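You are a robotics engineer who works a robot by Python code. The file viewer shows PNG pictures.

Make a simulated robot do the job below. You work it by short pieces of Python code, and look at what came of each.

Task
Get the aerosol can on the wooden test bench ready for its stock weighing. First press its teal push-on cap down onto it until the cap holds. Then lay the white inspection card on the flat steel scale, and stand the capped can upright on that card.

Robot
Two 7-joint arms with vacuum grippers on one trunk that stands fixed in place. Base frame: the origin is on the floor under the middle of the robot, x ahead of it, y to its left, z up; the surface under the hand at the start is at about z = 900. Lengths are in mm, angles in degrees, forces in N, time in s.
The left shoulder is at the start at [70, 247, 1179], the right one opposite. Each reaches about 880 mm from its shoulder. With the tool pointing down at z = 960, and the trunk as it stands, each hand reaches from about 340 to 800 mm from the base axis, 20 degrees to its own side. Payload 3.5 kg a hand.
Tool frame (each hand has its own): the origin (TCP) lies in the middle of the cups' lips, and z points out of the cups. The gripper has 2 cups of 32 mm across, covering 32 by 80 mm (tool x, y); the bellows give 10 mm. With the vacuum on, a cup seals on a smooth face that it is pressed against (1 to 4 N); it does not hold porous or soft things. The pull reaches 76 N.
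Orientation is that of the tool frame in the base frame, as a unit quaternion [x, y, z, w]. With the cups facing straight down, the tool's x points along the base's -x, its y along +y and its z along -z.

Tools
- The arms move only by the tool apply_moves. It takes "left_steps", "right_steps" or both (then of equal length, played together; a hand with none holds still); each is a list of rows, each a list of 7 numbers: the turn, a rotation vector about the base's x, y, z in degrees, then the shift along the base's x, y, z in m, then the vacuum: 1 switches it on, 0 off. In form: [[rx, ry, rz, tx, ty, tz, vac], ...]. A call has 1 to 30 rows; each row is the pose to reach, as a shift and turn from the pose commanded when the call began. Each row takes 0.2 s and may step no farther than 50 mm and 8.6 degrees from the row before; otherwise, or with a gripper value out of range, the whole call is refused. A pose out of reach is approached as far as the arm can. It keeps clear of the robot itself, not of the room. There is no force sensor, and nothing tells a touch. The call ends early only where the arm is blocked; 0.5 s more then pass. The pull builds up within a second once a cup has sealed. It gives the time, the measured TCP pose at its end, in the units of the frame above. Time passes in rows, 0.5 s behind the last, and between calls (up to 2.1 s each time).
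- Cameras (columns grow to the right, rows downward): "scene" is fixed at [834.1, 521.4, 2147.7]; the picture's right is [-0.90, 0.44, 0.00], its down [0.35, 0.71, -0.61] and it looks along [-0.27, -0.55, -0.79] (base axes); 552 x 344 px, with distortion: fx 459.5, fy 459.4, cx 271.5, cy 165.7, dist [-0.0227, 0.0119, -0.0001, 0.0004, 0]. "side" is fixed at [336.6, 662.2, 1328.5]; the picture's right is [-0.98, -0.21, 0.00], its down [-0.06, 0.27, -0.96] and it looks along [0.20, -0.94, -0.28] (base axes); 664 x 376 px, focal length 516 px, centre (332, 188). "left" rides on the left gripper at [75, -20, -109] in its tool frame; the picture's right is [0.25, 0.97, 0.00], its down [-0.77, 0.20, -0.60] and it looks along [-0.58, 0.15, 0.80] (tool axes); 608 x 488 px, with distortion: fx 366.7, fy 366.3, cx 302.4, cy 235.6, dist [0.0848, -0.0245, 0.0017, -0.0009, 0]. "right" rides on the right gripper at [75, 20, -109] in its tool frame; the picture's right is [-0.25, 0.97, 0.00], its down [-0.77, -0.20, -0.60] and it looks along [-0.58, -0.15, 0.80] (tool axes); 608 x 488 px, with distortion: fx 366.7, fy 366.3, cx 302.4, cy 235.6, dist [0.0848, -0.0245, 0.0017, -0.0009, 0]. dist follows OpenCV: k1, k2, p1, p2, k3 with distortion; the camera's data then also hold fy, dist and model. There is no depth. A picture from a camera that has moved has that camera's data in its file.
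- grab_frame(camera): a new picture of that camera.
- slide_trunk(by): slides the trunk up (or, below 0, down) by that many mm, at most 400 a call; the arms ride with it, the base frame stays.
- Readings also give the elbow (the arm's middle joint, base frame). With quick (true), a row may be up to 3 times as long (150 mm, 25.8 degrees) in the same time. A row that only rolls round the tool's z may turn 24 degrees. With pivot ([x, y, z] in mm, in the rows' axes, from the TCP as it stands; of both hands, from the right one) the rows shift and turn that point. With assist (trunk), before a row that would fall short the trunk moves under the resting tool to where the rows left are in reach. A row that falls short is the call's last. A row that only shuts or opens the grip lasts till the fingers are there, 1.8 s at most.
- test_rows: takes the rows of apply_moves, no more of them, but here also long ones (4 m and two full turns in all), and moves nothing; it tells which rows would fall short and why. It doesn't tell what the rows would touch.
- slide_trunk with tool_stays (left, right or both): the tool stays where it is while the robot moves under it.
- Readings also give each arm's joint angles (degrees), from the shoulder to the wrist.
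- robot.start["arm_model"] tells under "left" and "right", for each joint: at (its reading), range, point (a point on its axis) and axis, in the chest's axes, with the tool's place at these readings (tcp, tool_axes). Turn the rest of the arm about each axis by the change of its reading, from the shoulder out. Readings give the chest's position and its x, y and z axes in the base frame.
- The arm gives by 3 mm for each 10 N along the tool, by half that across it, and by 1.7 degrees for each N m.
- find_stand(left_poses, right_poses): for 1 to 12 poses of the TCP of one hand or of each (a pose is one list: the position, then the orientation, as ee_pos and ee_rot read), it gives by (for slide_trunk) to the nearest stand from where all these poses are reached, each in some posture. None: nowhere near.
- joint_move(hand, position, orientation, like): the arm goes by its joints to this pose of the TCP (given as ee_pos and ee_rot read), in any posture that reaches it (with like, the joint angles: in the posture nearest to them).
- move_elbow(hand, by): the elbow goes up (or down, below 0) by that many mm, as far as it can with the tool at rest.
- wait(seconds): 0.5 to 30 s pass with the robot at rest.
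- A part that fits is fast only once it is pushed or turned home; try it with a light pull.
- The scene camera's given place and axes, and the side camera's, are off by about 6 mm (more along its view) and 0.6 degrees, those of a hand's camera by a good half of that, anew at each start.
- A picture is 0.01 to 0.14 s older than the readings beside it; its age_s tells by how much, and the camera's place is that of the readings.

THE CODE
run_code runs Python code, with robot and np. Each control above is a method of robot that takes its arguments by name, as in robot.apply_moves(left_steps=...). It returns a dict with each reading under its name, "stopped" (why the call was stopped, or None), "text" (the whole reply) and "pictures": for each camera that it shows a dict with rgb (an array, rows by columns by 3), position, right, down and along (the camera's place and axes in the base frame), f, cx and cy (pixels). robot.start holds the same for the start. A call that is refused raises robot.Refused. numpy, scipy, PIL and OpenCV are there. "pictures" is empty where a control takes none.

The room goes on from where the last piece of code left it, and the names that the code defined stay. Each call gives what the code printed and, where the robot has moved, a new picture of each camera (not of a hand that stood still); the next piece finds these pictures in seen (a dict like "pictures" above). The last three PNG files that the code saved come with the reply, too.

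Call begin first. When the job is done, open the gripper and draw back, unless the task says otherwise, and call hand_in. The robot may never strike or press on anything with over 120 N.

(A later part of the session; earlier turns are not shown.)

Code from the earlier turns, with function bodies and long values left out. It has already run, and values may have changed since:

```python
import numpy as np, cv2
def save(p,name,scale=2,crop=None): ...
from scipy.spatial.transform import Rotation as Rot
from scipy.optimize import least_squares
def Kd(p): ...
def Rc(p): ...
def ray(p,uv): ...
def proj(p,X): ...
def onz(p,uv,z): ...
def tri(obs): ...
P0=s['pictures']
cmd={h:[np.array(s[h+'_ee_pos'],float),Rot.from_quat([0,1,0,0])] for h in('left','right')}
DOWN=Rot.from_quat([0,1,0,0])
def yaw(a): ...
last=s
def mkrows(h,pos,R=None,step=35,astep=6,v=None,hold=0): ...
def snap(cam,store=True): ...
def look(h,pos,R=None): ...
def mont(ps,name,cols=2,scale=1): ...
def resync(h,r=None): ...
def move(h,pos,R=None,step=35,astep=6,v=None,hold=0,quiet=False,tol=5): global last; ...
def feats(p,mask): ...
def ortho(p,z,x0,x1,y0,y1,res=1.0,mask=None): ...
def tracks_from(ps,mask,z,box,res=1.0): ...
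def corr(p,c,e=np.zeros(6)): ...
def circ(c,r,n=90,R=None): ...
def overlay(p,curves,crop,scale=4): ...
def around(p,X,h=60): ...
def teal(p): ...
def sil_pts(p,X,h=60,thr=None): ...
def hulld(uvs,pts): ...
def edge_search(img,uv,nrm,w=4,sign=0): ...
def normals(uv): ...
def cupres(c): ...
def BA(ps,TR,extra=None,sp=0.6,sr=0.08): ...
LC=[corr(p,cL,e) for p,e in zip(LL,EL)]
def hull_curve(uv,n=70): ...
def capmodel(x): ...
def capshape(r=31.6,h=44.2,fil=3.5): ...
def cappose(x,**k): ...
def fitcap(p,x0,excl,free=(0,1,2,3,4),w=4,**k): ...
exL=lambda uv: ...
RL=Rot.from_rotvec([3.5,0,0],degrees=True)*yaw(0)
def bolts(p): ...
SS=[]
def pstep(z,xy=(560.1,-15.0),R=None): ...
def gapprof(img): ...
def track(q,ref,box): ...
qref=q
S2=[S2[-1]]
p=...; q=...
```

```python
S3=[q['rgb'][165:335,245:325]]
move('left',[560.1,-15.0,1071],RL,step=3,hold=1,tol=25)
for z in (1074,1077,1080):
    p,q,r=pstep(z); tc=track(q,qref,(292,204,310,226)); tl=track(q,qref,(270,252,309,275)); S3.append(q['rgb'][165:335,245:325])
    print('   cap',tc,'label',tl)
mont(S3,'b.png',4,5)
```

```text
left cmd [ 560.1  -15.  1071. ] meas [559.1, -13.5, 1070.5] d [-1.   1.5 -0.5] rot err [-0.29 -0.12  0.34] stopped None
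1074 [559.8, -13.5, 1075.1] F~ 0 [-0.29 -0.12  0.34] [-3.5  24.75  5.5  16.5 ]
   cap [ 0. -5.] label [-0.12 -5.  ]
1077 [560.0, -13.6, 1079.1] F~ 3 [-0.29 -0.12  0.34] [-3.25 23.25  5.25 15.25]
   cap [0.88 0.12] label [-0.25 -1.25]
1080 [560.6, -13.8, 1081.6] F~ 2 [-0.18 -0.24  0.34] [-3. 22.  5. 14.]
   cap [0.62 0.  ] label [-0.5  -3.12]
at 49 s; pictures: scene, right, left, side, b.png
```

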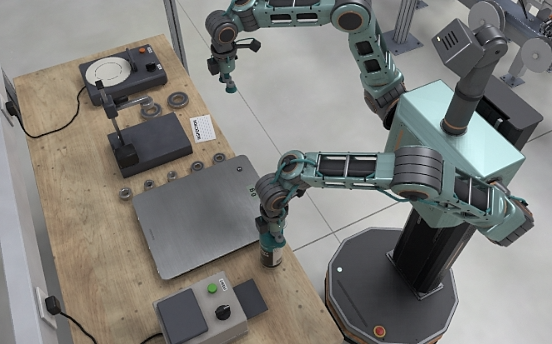

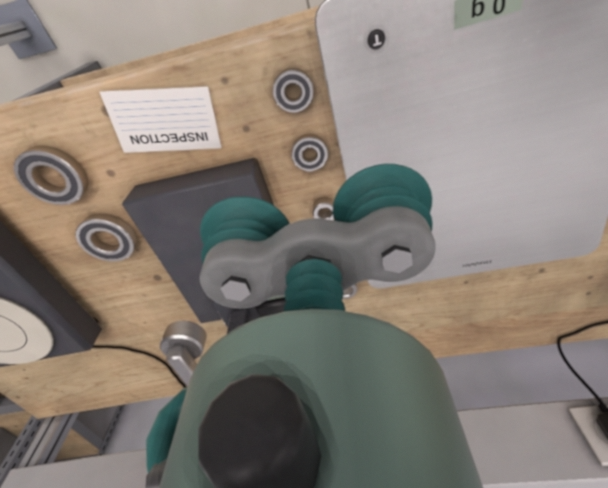

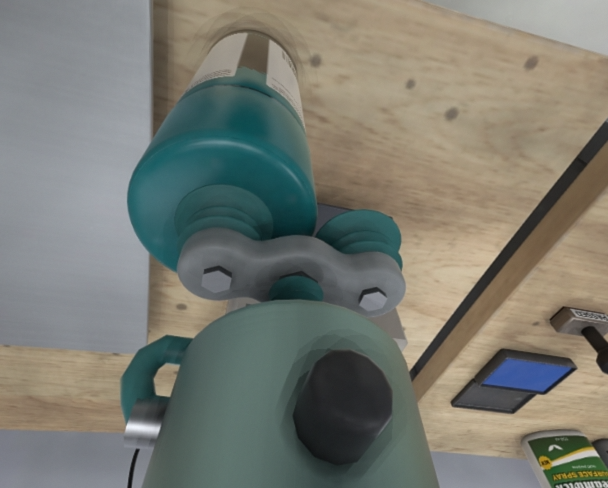

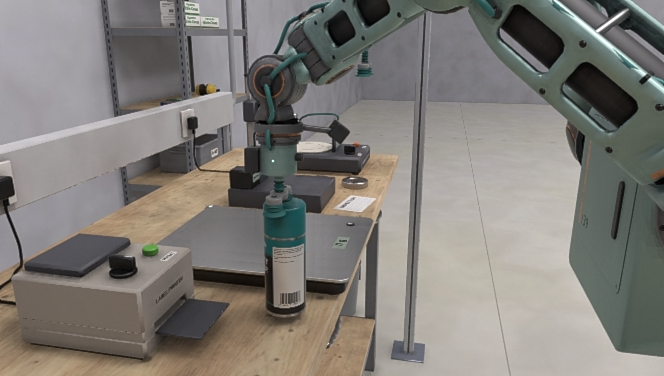

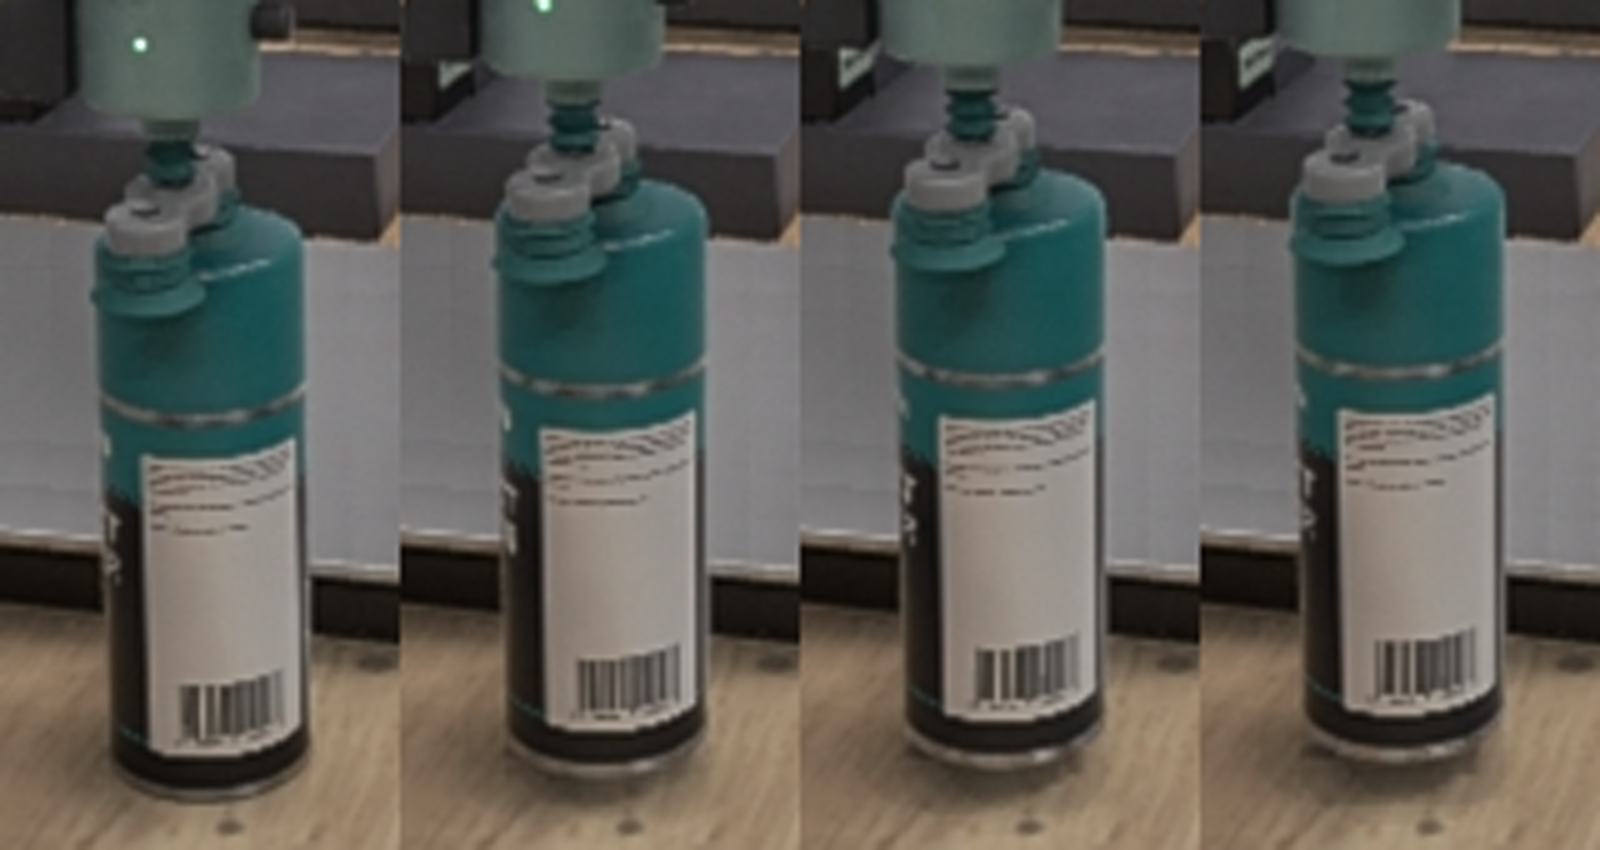

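```python
def track(q,ref,box,m=5):
    g=cv2.cvtColor(q['rgb'],cv2.COLOR_RGB2GRAY).astype('f4'); r=cv2.cvtColor(ref['rgb'],cv2.COLOR_RGB2GRAY).astype('f4')
    x0,y0,x1,y1=box;S=8
    T=cv2.resize(r[y0:y1,x0:x1],None,fx=S,fy=S,interpolation=cv2.INTER_CUBIC);I=cv2.resize(g[y0-m:y1+m,x0-m:x1+m],None,fx=S,fy=S,interpolation=cv2.INTER_CUBIC)
    _,mx,_,loc=cv2.minMaxLoc(cv2.matchTemplate(I,T,cv2.TM_CCOEFF_NORMED)); return np.array(loc)/S-m
move('left',[560.1,-15.0,1074],RL,step=2,tol=25)
for z in (1072,1070.5,1069,1067.5,1066):
    p,q,r=pstep(z); tl=track(q,qref,(268,245,309,285),12); tb=track(q,qref,(272,292,305,318),12)
    print('   label',tl,'barcode',tb)
    if tl[1]>-0.2: break
```

```text
left cmd [ 560.1  -15.  1074. ] meas [561.7, -14.0, 1075.2] d [1.6 1.  1.2] rot err [-0.18 -0.24  0.22] stopped None
1072 [559.8, -13.3, 1072.3] F~ -3 [-0.18 -0.24  0.22] [-2.25 19.5   4.5  11.5 ]
   label [-0.38 -2.88] barcode [-1.  -2.5]
1070.5 [560.3, -13.4, 1071.6] F~ 0 [-0.18 -0.24  0.34] [-2.   18.25  4.   10.5 ]
   label [-0.5 -2. ] barcode [-1.   -1.62]
1069 [560.0, -13.6, 1069.6] F~ -2 [-0.18 -0.24  0.22] [-1.75 17.5   4.    9.75]
   label [-0.38 -1.  ] barcode [-1.   -0.75]
1067.5 [560.2, -12.7, 1068.9] F~ 1 [-0.29 -0.12  0.34] [-1.75 16.75  3.75  9.  ]
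   label [-0.38  0.  ] barcode [-1.  0.]
at 52 s; pictures: scene, left, side
```

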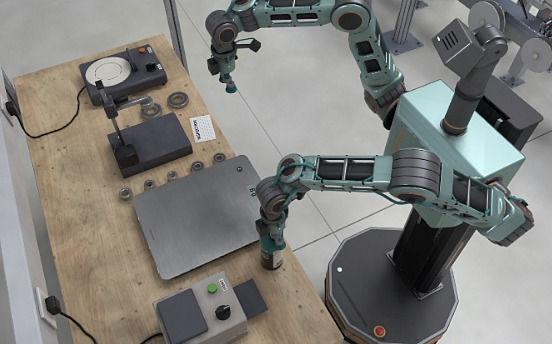

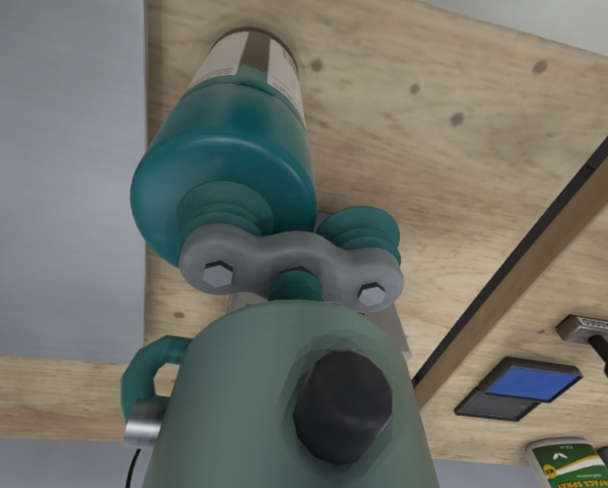

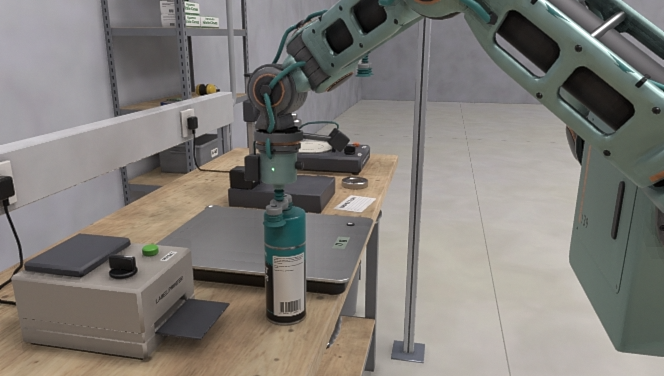

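```python
move('left',[560.1,-15.0,1067.5],RL,v=0,hold=6,tol=25)
q,_=snap('side'); p,_=snap('left'); print(bolts(p),track(q,qref,(268,245,309,285),12))
move('left',[560.1,-15.0,1090],RL,step=3,hold=1)
q,_=snap('side'); p,_=snap('left'); print(bolts(p),track(q,qref,(268,245,309,285),12))
move('left',[560.1,-15.0,1150],RL,step=20)
LC2=[]
LC2.append(look('left',[520,30,1170],yaw(0)))
q,_=snap('side'); save(q,'b.png',5,(230,180,340,335))
```

```text
left cmd [ 560.1  -15.  1067.5] meas [559.9, -12.2, 1069.3] d [-0.2  2.8  1.8] rot err [-0.29 -0.12  0.34] stopped None
[ 0.  17.5  4.5  5. ] [-0.38  0.  ]
left cmd [ 560.1  -15.  1090. ] meas [559.2, -13.6, 1091.4] d [-0.9  1.4  1.4] rot err [-0.29 -0.12  0.34] stopped None
[0. 0. 0. 0.] [-0.88  0.  ]
left cmd [ 560.1  -15.  1150. ] meas [559.1, -13.9, 1152.1] d [-1.   1.1  2.1] rot err [-0.29 -0.12  0.34] stopped None
left cmd [ 520.   30. 1170.] meas [519.5, 33.5, 1170.1] d [-0.5  3.5  0.1] rot err [-0.11  0.    0.23] stopped None
at 58 s; pictures: scene, left, side, b.png
```

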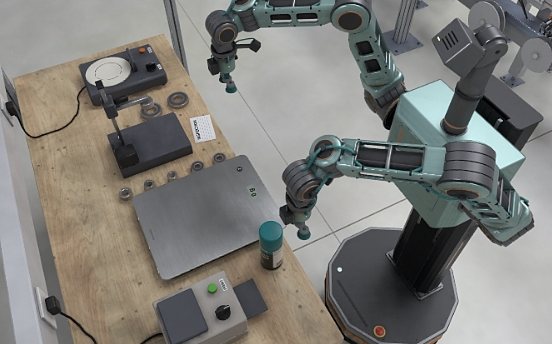

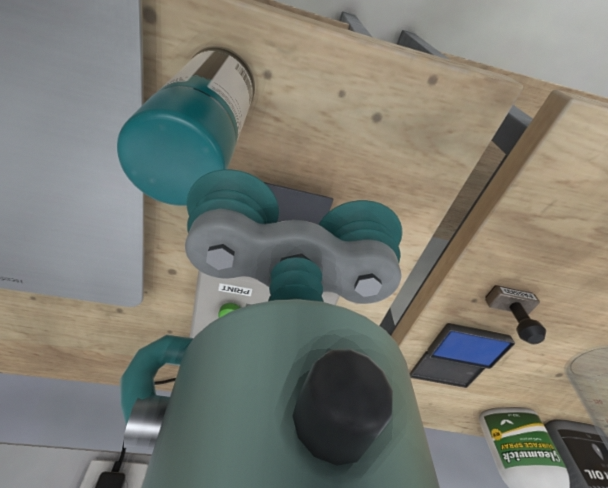

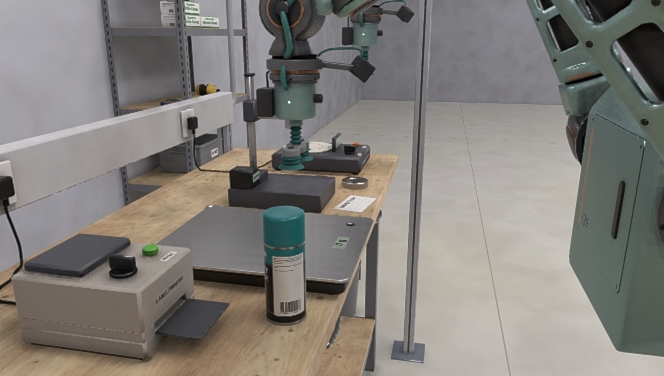

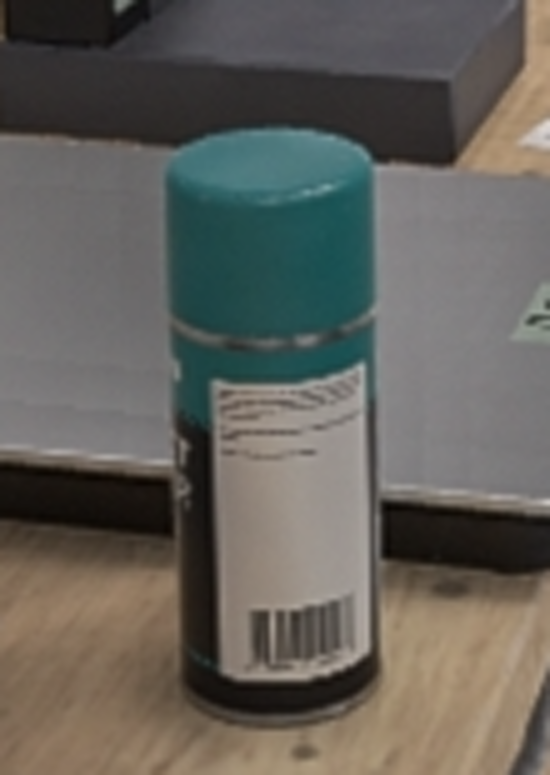

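```python
LC2.append(look('left',[510,100,1200],yaw(0)))
print('gauge tip',tri([(P0['right'],(183,335)),(P0['side'],(293,123)),(P0['scene'],(147.5,101))]))
print('gauge pole top',tri([(P0['side'],(250,74)),(P0['scene'],(98.5,83))]))
print('block corner',tri([(P0['right'],(256,159)),(P0['scene'],(191,143.5)),(P0['side'],(320.5,198))]))
print('block corner2',tri([(P0['right'],(122,205)),(P0['scene'],(174,112.5)),(P0['side'],(334.5,177.5))]))
resync('right'); cmd['right'][1]=DOWN; cmd['right'][0]=np.array([501.,-429.7,1251.8])
Rv=[]
for pos,a in [([480,-560,1200],0),([450,-620,1150],0),([460,-520,1120],0),([470,-560,1150],-30),([460,-640,1150],25)]:
    print(robot.test_rows(right_steps=mkrows('right',pos,yaw(a))[0])['text'] if len(Rv)==0 else '',end='')
    break
```

```text
left cmd [ 510.  100. 1200.] meas [509.3, 101.4, 1201.3] d [-0.7  1.4  1.3] rot err [-0.11  0.11  0.23] stopped None
gauge tip (array([ 713.95, -616.59, 1109.86]), [array([1.1, 5.3]), array([-0.7,  2.7]), array([ 1.3, -1.6])])
gauge pole top (array([ 833.36, -619.2 , 1235.24]), [array([-3.1,  1.6]), array([ 1.9, -2.4])])
block corner (array([ 617.16, -521.01,  943.42]), [array([-0.7, 11. ]), array([ 3.2, -0.4]), array([0.1, 2.3])])
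block corner2 (array([ 624.1 , -700.82,  947.13]), [array([3.8, 1.5]), array([ 1.1, -3. ]), array([-1.6,  2.4])])
every row is in reach
at 60 s; pictures: scene, left, side
```

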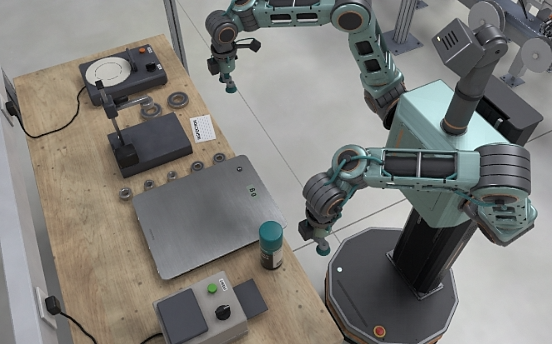

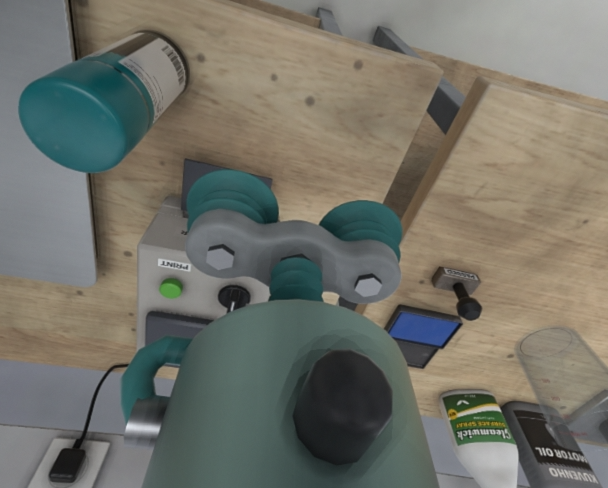

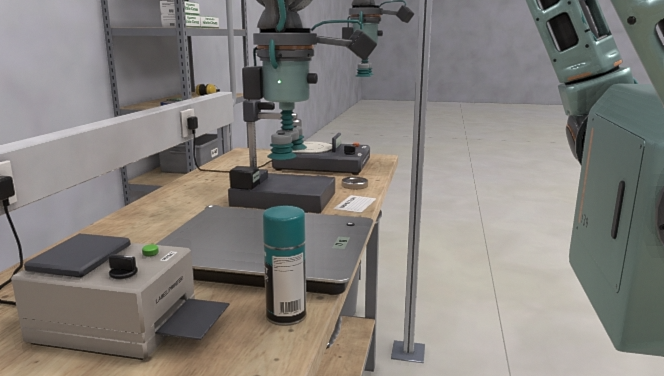

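```python
print('floor post',onz(P0['side'],(408,350),0))
Rv=[]
for pos,a in [([520,-560,1200],0),([480,-620,1130],0),([490,-520,1100],0),([500,-540,1130],-30),([490,-620,1150],25),([500,-300,1220],0)]:
    t=robot.test_rows(right_steps=mkrows('right',pos,yaw(a))[0])['text']
    if 'every row' not in t: print(pos,t); continue
    Rv.append(look('right',pos,yaw(a)))
mont(Rv,'a.png',3)
```

```text
floor post [  423.11 -1361.64     0.  ]
right cmd [ 520. -560. 1200.] meas [520.1, -559.5, 1200.1] d [0.1 0.5 0.1] rot err [ 0.11 -0.11  0.11] stopped None
right cmd [ 480. -620. 1130.] meas [480.5, -619.5, 1129.9] d [ 0.5  0.5 -0.1] rot err [ 0.11 -0.11  0.  ] stopped None
right cmd [ 490. -520. 1100.] meas [488.3, -522.0, 1098.9] d [-1.7 -2.  -1.1] rot err [ 0.11 -0.11  0.  ] stopped None
right cmd [ 500. -540. 1130.] meas [500.5, -541.7, 1128.9] d [ 0.5 -1.7 -1.1] rot err [ 0.11 -0.03  0.09] stopped None
right cmd [ 490. -620. 1150.] meas [489.8, -621.4, 1149.7] d [-0.2 -1.4 -0.3] rot err [ 0.14 -0.09 -0.29] stopped None
right cmd [ 500. -300. 1220.] meas [501.0, -300.0, 1221.1] d [1.  0.  1.1] rot err [0.11 0.11 0.11] stopped None
at 71 s; pictures: scene, right, side, a.png
```

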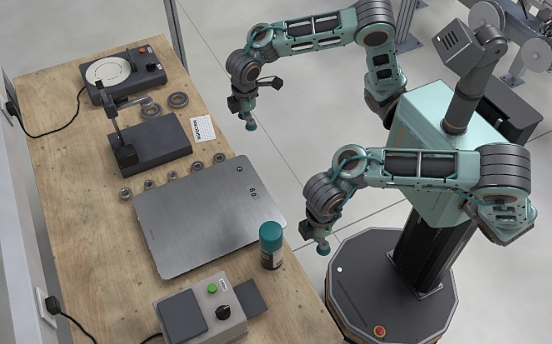

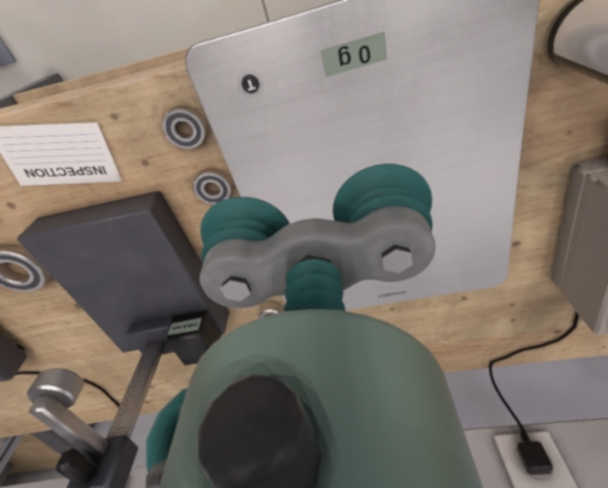

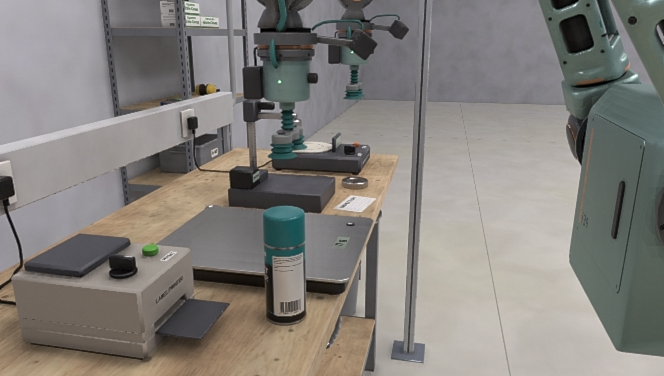

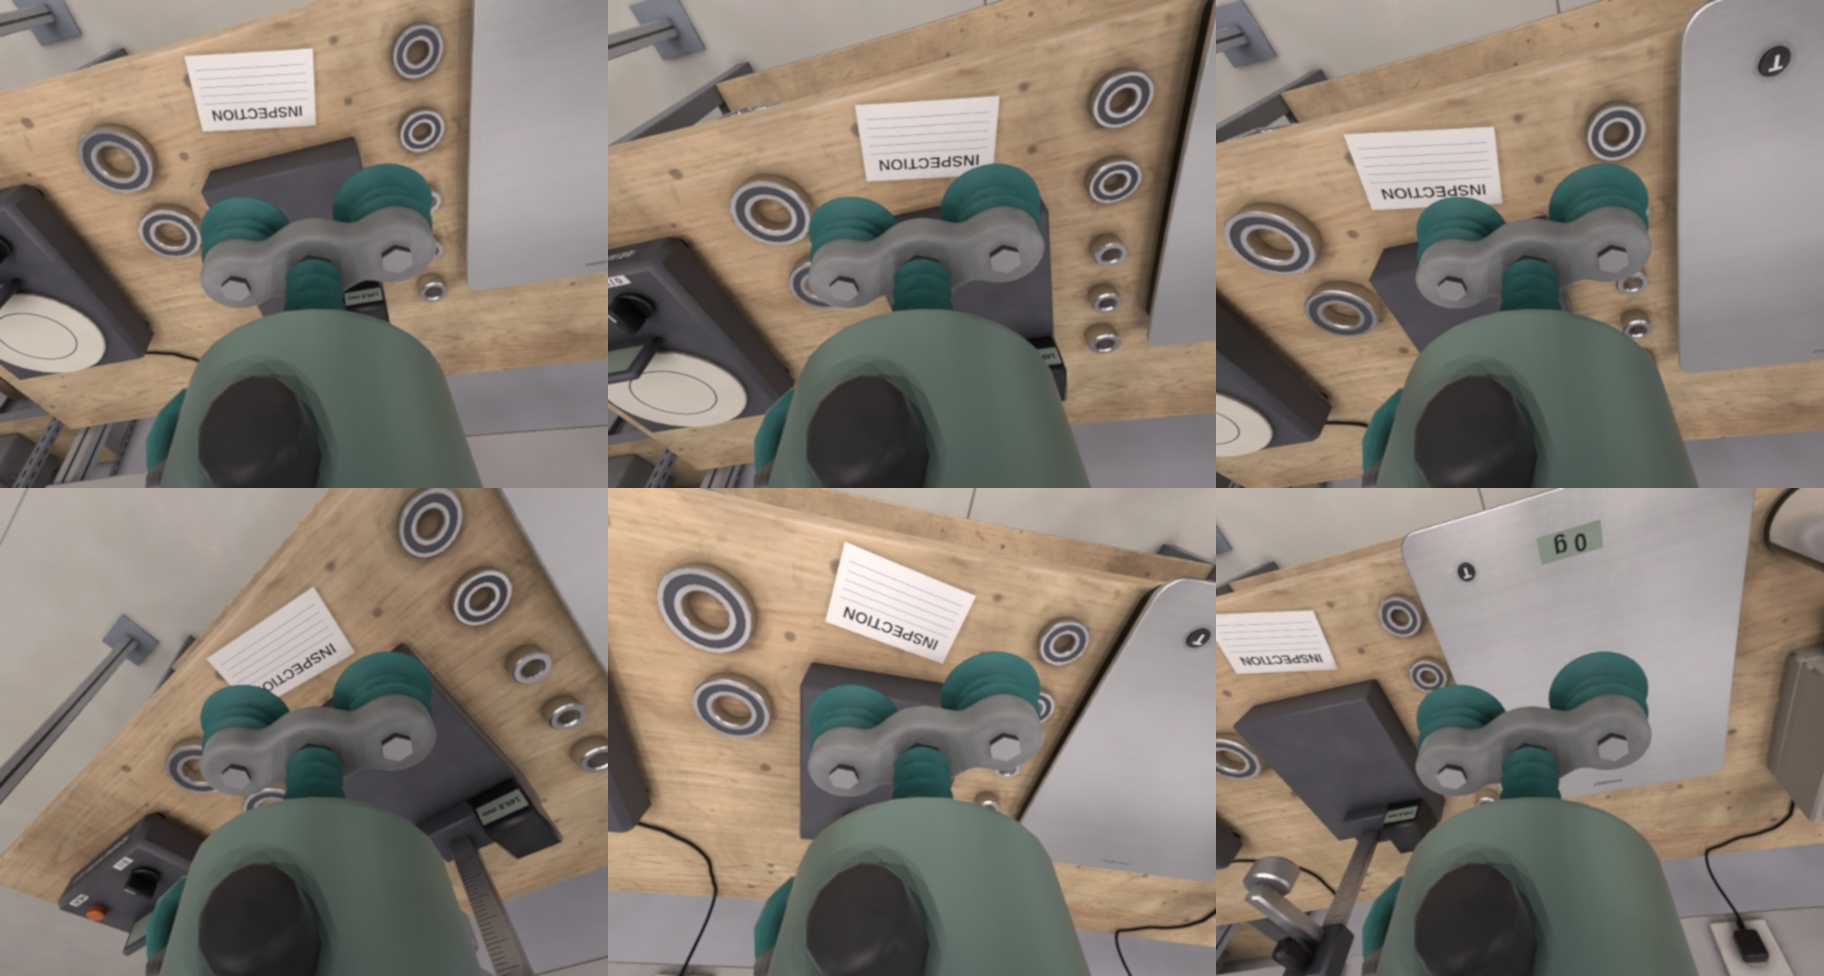

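```python
gm=np.zeros((488,608),np.uint8)
cv2.fillPoly(gm,[np.array([(195,220),(215,192),(270,192),(295,215),(325,210),(345,165),(405,157),(438,185),(442,260),(400,295),(390,312),(440,350),(490,488),(140,488),(140,420),(180,380),(225,320),(195,290)])],255)
gmR=255-gm
RR=Rv+[P0['right']]
TRr=tracks_from(RR,gmR,900,(430,950,-950,-50)); print(len(TRr))
Rct=np.mean([Rc(p)@Rot.from_quat(p['rot']).as_matrix() for p in Rv],0)
camTR=dict(P0['right']); camTR['right'],camTR['down'],camTR['along']=Rct; camTR['position']=np.array([75,20,-109.])
medR=np.median(np.array([p['rgb'].astype(float) for p in Rv]),0)
cupR=[]
for sg,(a0,a1) in((1,(-85,80)),(-1,(-50,85))):
    a=np.radians(np.linspace(a0,a1,25)); C=np.stack([16*np.cos(a),sg*24+16*np.sin(a),0*a],1)
    uv=proj(camTR,C); n=normals(uv); e,stg=edge_search(medR,uv,n,14)
    ok=stg>0; cupR.append((C[ok],e[ok],n[ok])); print(((e-uv)*n).sum(1))
cupresR=lambda c:np.concatenate([((proj(corr(camTR,c),C)-e)*n).sum(1) for C,e,n in cupR])
cR,ER,XR=BA(RR,TRr,lambda c:cupresR(c)/2.5); print(np.std(cupresR(cR)))
RC=[corr(p,cR,e) for p,e in zip(RR,ER)]
m=abs(XR[:,2]-900)<7; print('table',np.median(XR[m,2]))
cs={0:[(185,56),(312,49),(316,125),(202,131)],1:[(248,105),(391,96),None,(259,181)],2:[(128,134),(278,127),(286,203),(157,209)],4:[(237,54),(368,108),(335,174),(218,132)]}
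CC=[]
for k in range(4):
    X,e=tri([(RC[i],v[k]) for i,v in cs.items() if v[k]]); CC.append(X); print(X,np.abs(e).max())
CC=np.array(CC); print('centre',CC.mean(0),[np.linalg.norm(CC[k]-CC[k-1]) for k in range(4)])
print('T',tri([(RC[2],(558,61)),(RC[5],(250,84)),(RC[4],(590,149)),(RC[6],(376,39))]))
print('disp corner',tri([(RC[5],(387,59)),(RC[6],(522,10))]),tri([(RC[5],(326,76)),(RC[6],(455,28))]))
print(XR[(XR[:,1]>-410)&(XR[:,1]<-100)&(XR[:,0]<860)])
im,_,_,_=ortho(RC[5],935,440,920,-460,-40); save(im,'a.png',2)
im,_,_,_=ortho(RC[0],901,440,720,-760,-420); save(im,'b.png',3)
```

```text
429
[-10.1 -10.   -9.3  -9.2  -8.6  -7.8  -6.9  -5.6  -4.7  -3.3  -1.6  -0.6
   1.    2.5   3.8   5.8   7.4   9.   10.6  12.3  13.3  13.4  -1.  -10.6
  -5.5]
[-3.  -2.3 -1.7 -1.1 -0.3  0.6  1.5  1.9  9.7  3.4  4.1  4.5  4.7  5.7
  6.1  6.9  7.7  8.3  9.2  9.   9.2  9.5  9.8  9.8 10.2]
it 17 rms 0.5828870652143933 c [ 0.22  0.22  0.39 -1.97  1.32 -1.11] sd [0.12 0.12 0.13 0.35 0.35 0.92]
4.236464385419219
table 905.4497685985513
[ 495.85 -678.99  908.17] 0.4
[ 519.87 -554.97  907.87] 0.4
[ 593.92 -568.93  907.46] 0.9
[ 570.01 -693.79  907.74] 0.9
centre [ 544.91 -624.17  907.81] [np.float64(75.62867530808545), np.float64(126.32309407319947), np.float64(75.36278281243303), np.float64(127.1249216775376)]
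T (array([ 511.75, -361.69,  945.88]), [array([-0.4,  0.1]), array([ 0.1, -0.4]), array([-0.2,  0.8]), array([-0.1, -0.3])])
disp corner (array([ 523.54, -228.28,  948.2 ]), [array([0.1, 0.6]), array([-0. , -0.7])]) (array([ 522.83, -287.1 ,  947.31]), [array([-0.1, -0.3]), array([0. , 0.3])])
[[ 514.78 -361.28  948.18]
 [ 514.78 -361.28  948.18]
 [ 509.69 -361.08  947.88]
 [ 509.76 -361.28  948.06]]
at 71 s; pictures: a.png, b.png
```

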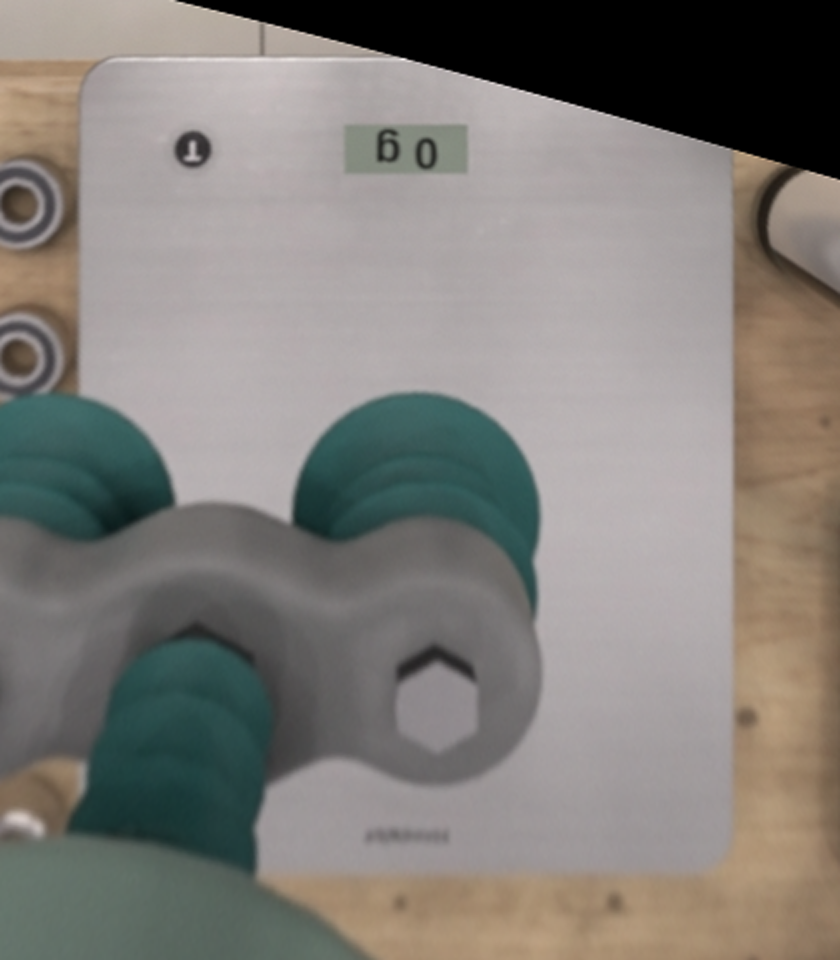

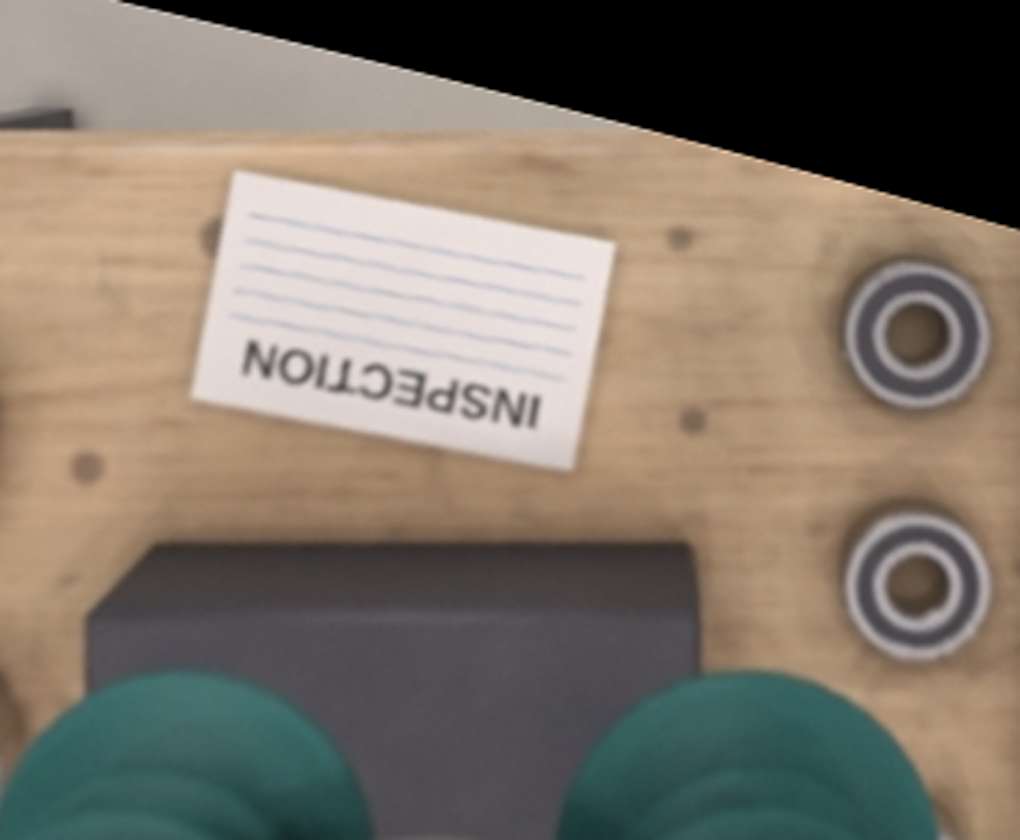

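```python
o=least_squares(lambda t:cupresR(np.r_[0,0,0,t]),np.zeros(3),loss='cauchy',f_scale=.5); c0=np.r_[0,0,0,o.x]; print(c0)
cupR=[]
for sg,(a0,a1) in((1,(-85,80)),(-1,(-50,85))):
    a=np.radians(np.linspace(a0,a1,25)); C=np.stack([16*np.cos(a),sg*24+16*np.sin(a),0*a],1)
    uv=proj(corr(camTR,c0),C); n=normals(uv); e,stg=edge_search(medR,uv,n,3)
    ok=(stg>0)&(np.abs(((e-uv)*n).sum(1))<1.5); cupR.append((C[ok],e[ok],n[ok])); print(ok.sum())
cR,ER,XR=BA(RR,TRr,lambda c:cupresR(c)/2.5); print(np.std(cupresR(cR)))
RC=[corr(p,cR,e) for p,e in zip(RR,ER)]
m=abs(XR[:,2]-901)<6; print('table',np.median(XR[m,2]))
CC=[]
for k in range(4):
    X,e=tri([(RC[i],v[k]) for i,v in cs.items() if v[k]]); CC.append(X); print(X,np.abs(e).max())
CC=np.array(CC); print('centre',CC.mean(0),[np.linalg.norm(CC[k]-CC[k-1]) for k in range(4)])
print('T',tri([(RC[2],(558,61)),(RC[5],(250,84)),(RC[4],(590,149)),(RC[6],(376,39))]))
print('disp corner',tri([(RC[5],(387,59)),(RC[6],(522,10)),(LC[1],(69,71))]),tri([(RC[5],(326,76)),(RC[6],(455,28))]))
print('disp corner',tri([(RC[5],(385,32)),(LC[1],(66,38))]))
d=CC[1]-CC[0]+CC[2]-CC[3]; print('card yaw',np.degrees(np.arctan2(d[1],d[0]))-90)
for pos in ([CC.mean(0)[0],CC.mean(0)[1],897],[650,-250,938]):
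    print(robot.test_rows(right_steps=mkrows('right',pos,yaw(-11))[0])['text'])
print(robot.test_rows(left_steps=mkrows('left',[640,-226,1110],yaw(0))[0])['text'])
```

```text
[ 0.    0.    0.   -3.55  1.22  3.37]
18
17
it 24 rms 0.5847317796487727 c [ 0.21  0.27  0.31 -2.63  0.95  4.22] sd [0.12 0.12 0.13 0.36 0.35 1.33]
0.4116483784114028
table 901.9893180751656
[ 497.97 -680.08  904.24] 0.4
[ 522.14 -556.31  903.99] 0.4
[ 596.05 -570.36  903.54] 0.9
[ 572.   -694.98  903.77] 0.9
centre [ 547.04 -625.43  903.88] [np.float64(75.51698487244326), np.float64(126.11017791615977), np.float64(75.2432271767025), np.float64(126.92018421461728)]
T (array([ 514.38, -363.32,  941.87]), [array([-0.4,  0.1]), array([ 0.1, -0.4]), array([-0.2,  0.7]), array([-0.2, -0.3])])
disp corner (array([ 527.46, -228.87,  940.4 ]), [array([0.9, 0.6]), array([-0.6, -0.3]), array([-0.4, -0.6])]) (array([ 525.54, -288.84,  943.3 ]), [array([-0.1, -0.2]), array([0. , 0.3])])
disp corner (array([ 504.41, -228.72,  937.99]), [array([-0. , -0.1]), array([0. , 0.1])])
card yaw -10.987874301442616
every row is in reach
every row is in reach
left hand would fall short: row 5, 6, 7, 8, 9, 10, 11 (row 5: the arm would meet the robot's body; short by 7.0 mm and 0.0 degrees; no clear posture reaches the last pose from here; with assist the robot looks for a place from which the rows are in reach)
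at 71 s; pictures: scene, side
```

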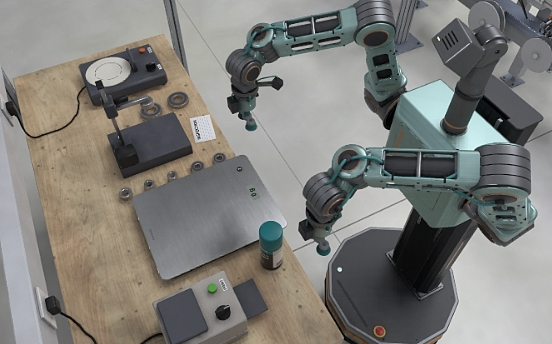

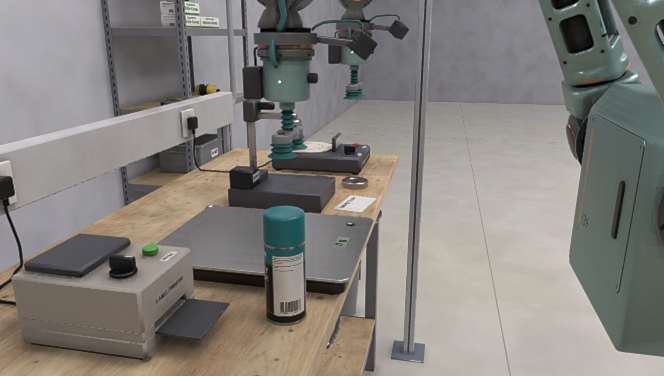

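```python
RCARD=yaw(-11)
move('right',[540,-610,1150],RCARD)
move('right',[546.5,-625,935],RCARD,step=25,hold=2)
print(last['text'])
p,_=snap('right'); pc=corr(p,cR)
poly=np.vstack([np.linspace(CC[k-1],CC[k],30) for k in range(4)])
save(overlay(pc,[poly],np.array([100,20,520,340]),3),'a.png',1)
```

```text
right cmd [ 540. -610. 1150.] meas [539.1, -609.1, 1149.3] d [-0.9  0.9 -0.7] rot err [ 0.23 -0.02 -0.14] stopped None
right cmd [ 546.5 -625.   935. ] meas [546.3, -625.3, 933.3] d [-0.2 -0.3 -1.7] rot err [ 0.23 -0.02 -0.14] stopped None
time: 75.9
left_ee_pos: [508.2, 101.7, 1200.6]
left_ee_rot: [-0.002, 1.0, 0.0, -0.001]
left_joint angles: [153.2, 5.0, 40.3, 92.9, 46.0, -60.9, -6.2]
left_elbow: [251.7, 262.0, 1486.4]
right_ee_pos: [546.3, -625.3, 933.3]
right_ee_rot: [0.097, 0.995, 0.002, 0.0]
right_joint angles: [118.2, 28.1, -35.8, 64.2, -30.3, -48.1, -6.1]
right_elbow: [350.3, -432.8, 1302.6]
right joints allow a turn about the tool's z of: [260.0, -200.0]
trunk travel left (down, up): [-675.0, 165.0]
chest position: [-0.0, -0.5, 1179.5]
chest axes: [[1.0, 0.0, -0.0003], [0.0, 1.0, 0.0003], [0.0003, -0.0003, 1.0]]
at 76 s; pictures: scene, right, side, a.png
```

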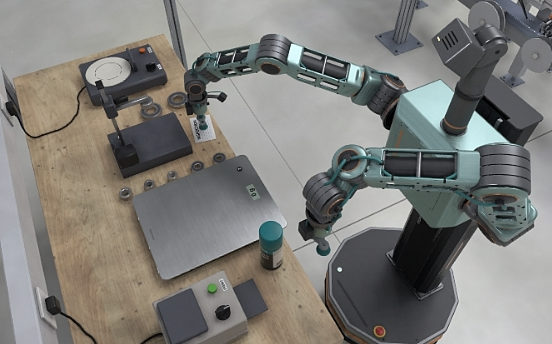

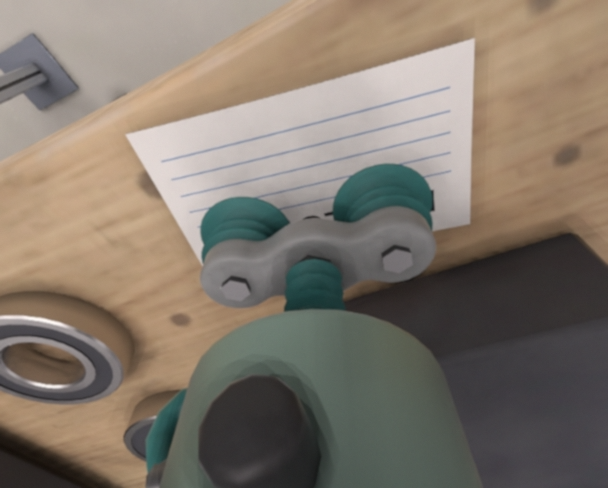

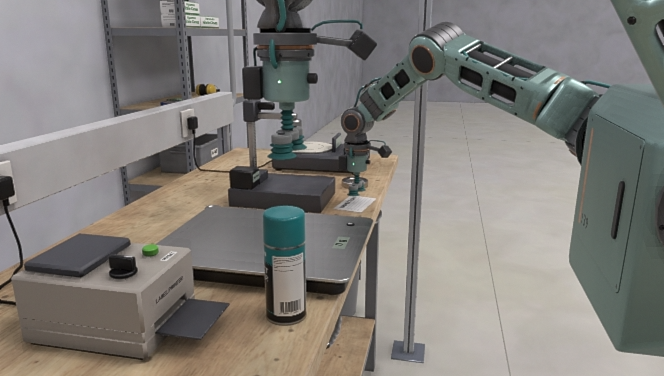

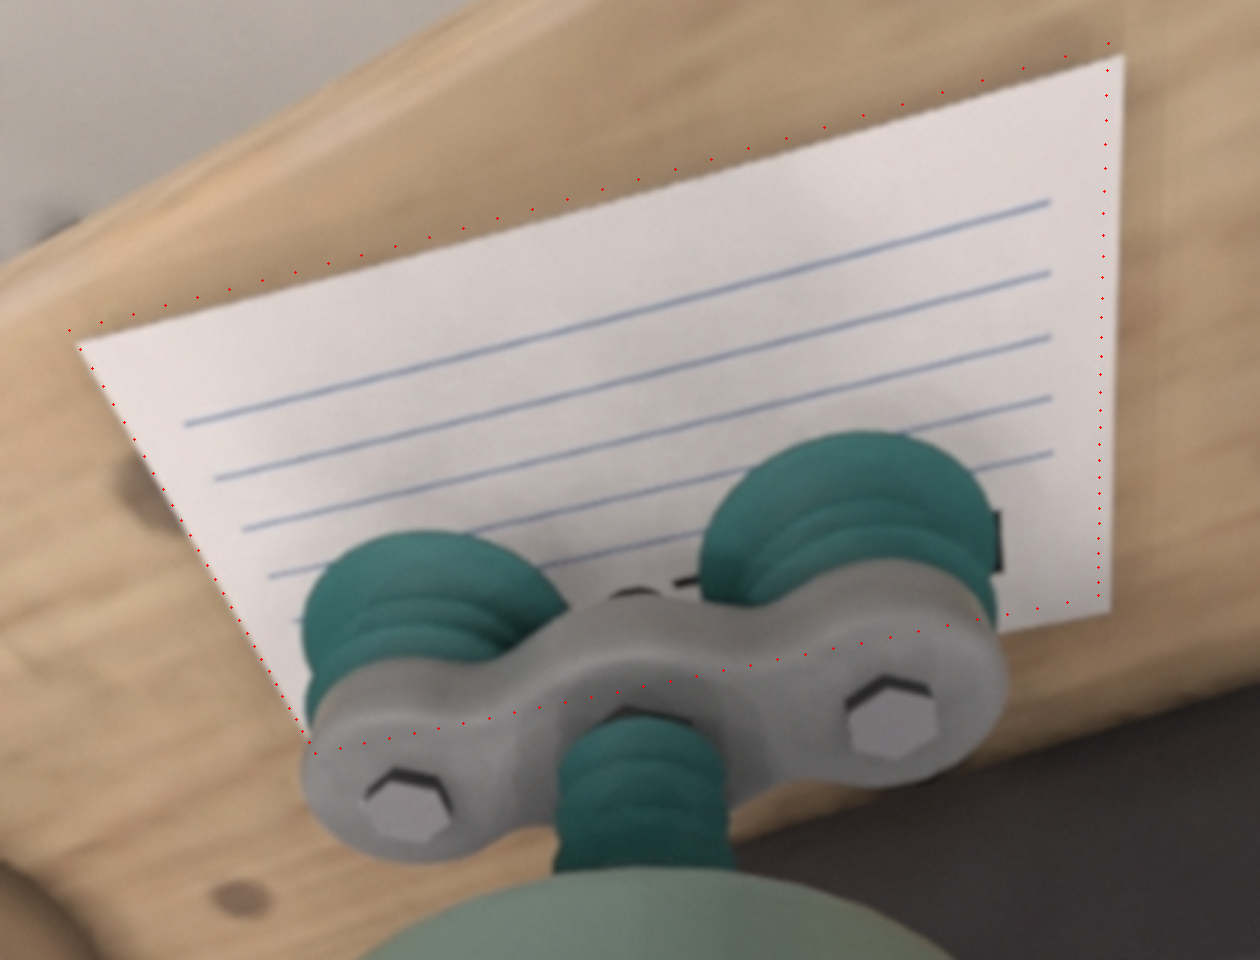

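```python
def boltsR(p):
    g=cv2.cvtColor(p['rgb'],cv2.COLOR_RGB2GRAY).astype('f4'); ref=cv2.cvtColor(Rv[0]['rgb'],cv2.COLOR_RGB2GRAY).astype('f4'); out=[]
    for (u,v) in((235,288),(397,259)):
        T=cv2.resize(ref[v-18:v+18,u-19:u+19],None,fx=4,fy=4,interpolation=cv2.INTER_CUBIC)
        S=cv2.resize(g[v-28:v+58,u-44:u+44],None,fx=4,fy=4,interpolation=cv2.INTER_CUBIC)
        _,mx,_,loc=cv2.minMaxLoc(cv2.matchTemplate(S,T,cv2.TM_CCOEFF_NORMED)); out+= [loc[0]/4-25,loc[1]/4-10]
    return np.array(out)
XY=[547.5,-624.5]
move('right',[*XY,910],step=8,hold=1)
for z in np.arange(907,895,-1.5):
    r=move('right',[*XY,z],hold=1,quiet=True); p,_=snap('right'); b=boltsR(p); print(z,r['right_ee_pos'],b)
    if b[1]+b[3]>7: break
zc=z
move('right',[*XY,zc],v=1,hold=6); p,_=snap('right'); print(boltsR(p))
move('right',[*XY,925],step=4,hold=1); p,_=snap('right'); print(boltsR(p))
q,_=snap('side'); save(q,'a.png',6,(310,150,410,230))
```

```text
right cmd [ 547.5 -624.5  910. ] meas [547.6, -625.4, 908.7] d [ 0.1 -0.9 -1.3] rot err [ 0.23 -0.02 -0.14] stopped None
907.0 [549.0, -625.2, 905.8] [0.25 0.   0.   0.25]
905.5 [546.7, -625.6, 903.9] [0.25 0.   0.   0.25]
904.0 [547.4, -625.3, 903.3] [0.25 0.   0.   0.25]
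902.5 [547.0, -625.1, 902.4] [0.   1.   0.25 0.75]
901.0 [546.8, -624.8, 901.0] [-0.75  4.5   1.25  4.25]
right cmd [ 547.5 -624.5  901. ] meas [546.9, -624.8, 901.0] d [-0.6 -0.3  0. ] rot err [ 0.23 -0.02 -0.14] stopped None
[-0.5   4.25  1.25  3.75]
right cmd [ 547.5 -624.5  925. ] meas [548.6, -624.7, 925.9] d [ 1.1 -0.2  0.9] rot err [ 0.1  -0.13 -0.14] stopped None
[-0.5   3.75  1.25  3.5 ]
at 85 s; pictures: scene, right, side, a.png
```

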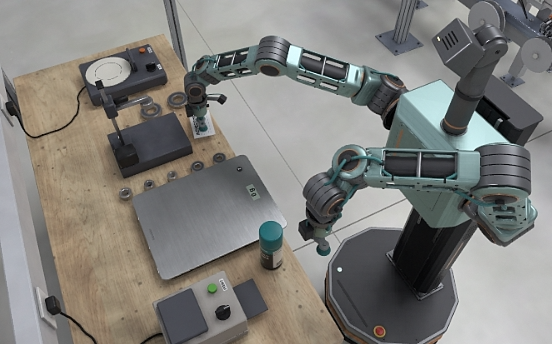

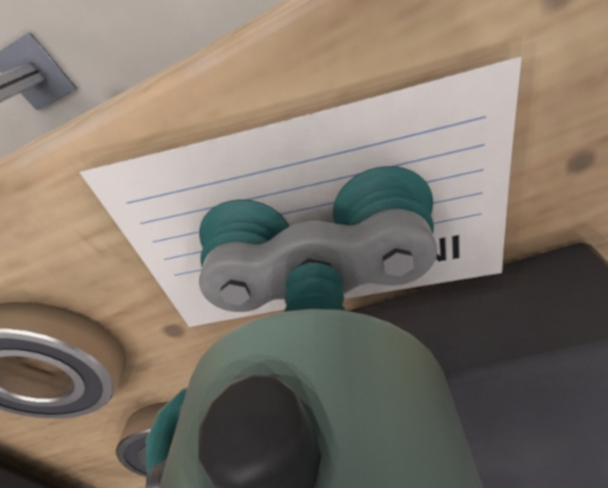

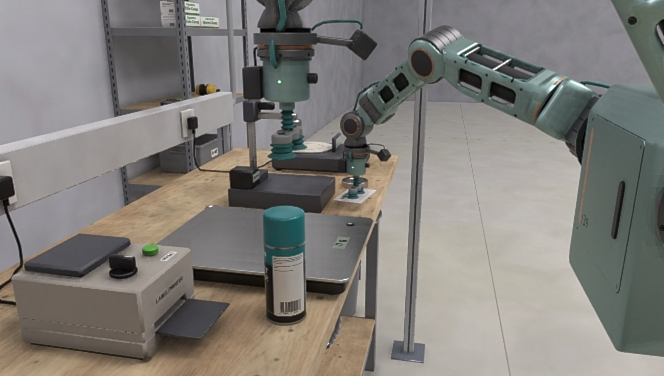

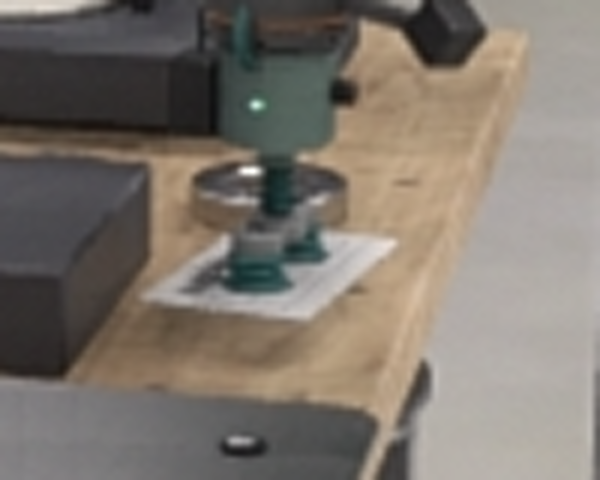

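```python
move('right',[*XY,1030],step=20)
print(robot.test_rows(left_steps=mkrows('left',[470,300,1230],yaw(0))[0])['text'])
move('left',[470,300,1230],yaw(0))
print(robot.test_rows(right_steps=mkrows('right',[560,-280,1030],yaw(0),step=25)[0])['text'])
move('right',[560,-280,1030],yaw(0),step=25)
move('right',[660,-257,1030],yaw(0),step=25)
print(robot.test_rows(right_steps=mkrows('right',[660,-281,1150],yaw(0))[0])['text'])
print(robot.test_rows(right_steps=mkrows('right',[560,-64,1076],yaw(0))[0])['text'])
move('right',[660,-257,960],step=15,hold=1)
p,_=snap('right'); print(boltsR(p))
```

```text
right cmd [ 547.5 -624.5 1030. ] meas [548.7, -625.2, 1029.2] d [ 1.2 -0.7 -0.8] rot err [ 0.23 -0.02 -0.14] stopped None
every row is in reach
left cmd [ 470.  300. 1230.] meas [470.1, 301.2, 1231.3] d [0.1 1.2 1.3] rot err [-0.11  0.11  0.23] stopped None
every row is in reach
right cmd [ 560. -280. 1030.] meas [558.8, -280.8, 1029.5] d [-1.2 -0.8 -0.5] rot err [0.   0.   0.11] stopped None
right cmd [ 660. -257. 1030.] meas [659.6, -256.8, 1029.7] d [-0.4  0.2 -0.3] rot err [-0.11  0.11  0.11] stopped None
every row is in reach
every row is in reach
right cmd [ 660. -257.  960.] meas [660.3, -256.6, 960.2] d [0.3 0.4 0.2] rot err [-0.11  0.11  0.11] stopped None
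[-0.25  2.    0.5   1.75]
at 94 s; pictures: scene, right, left, side
```

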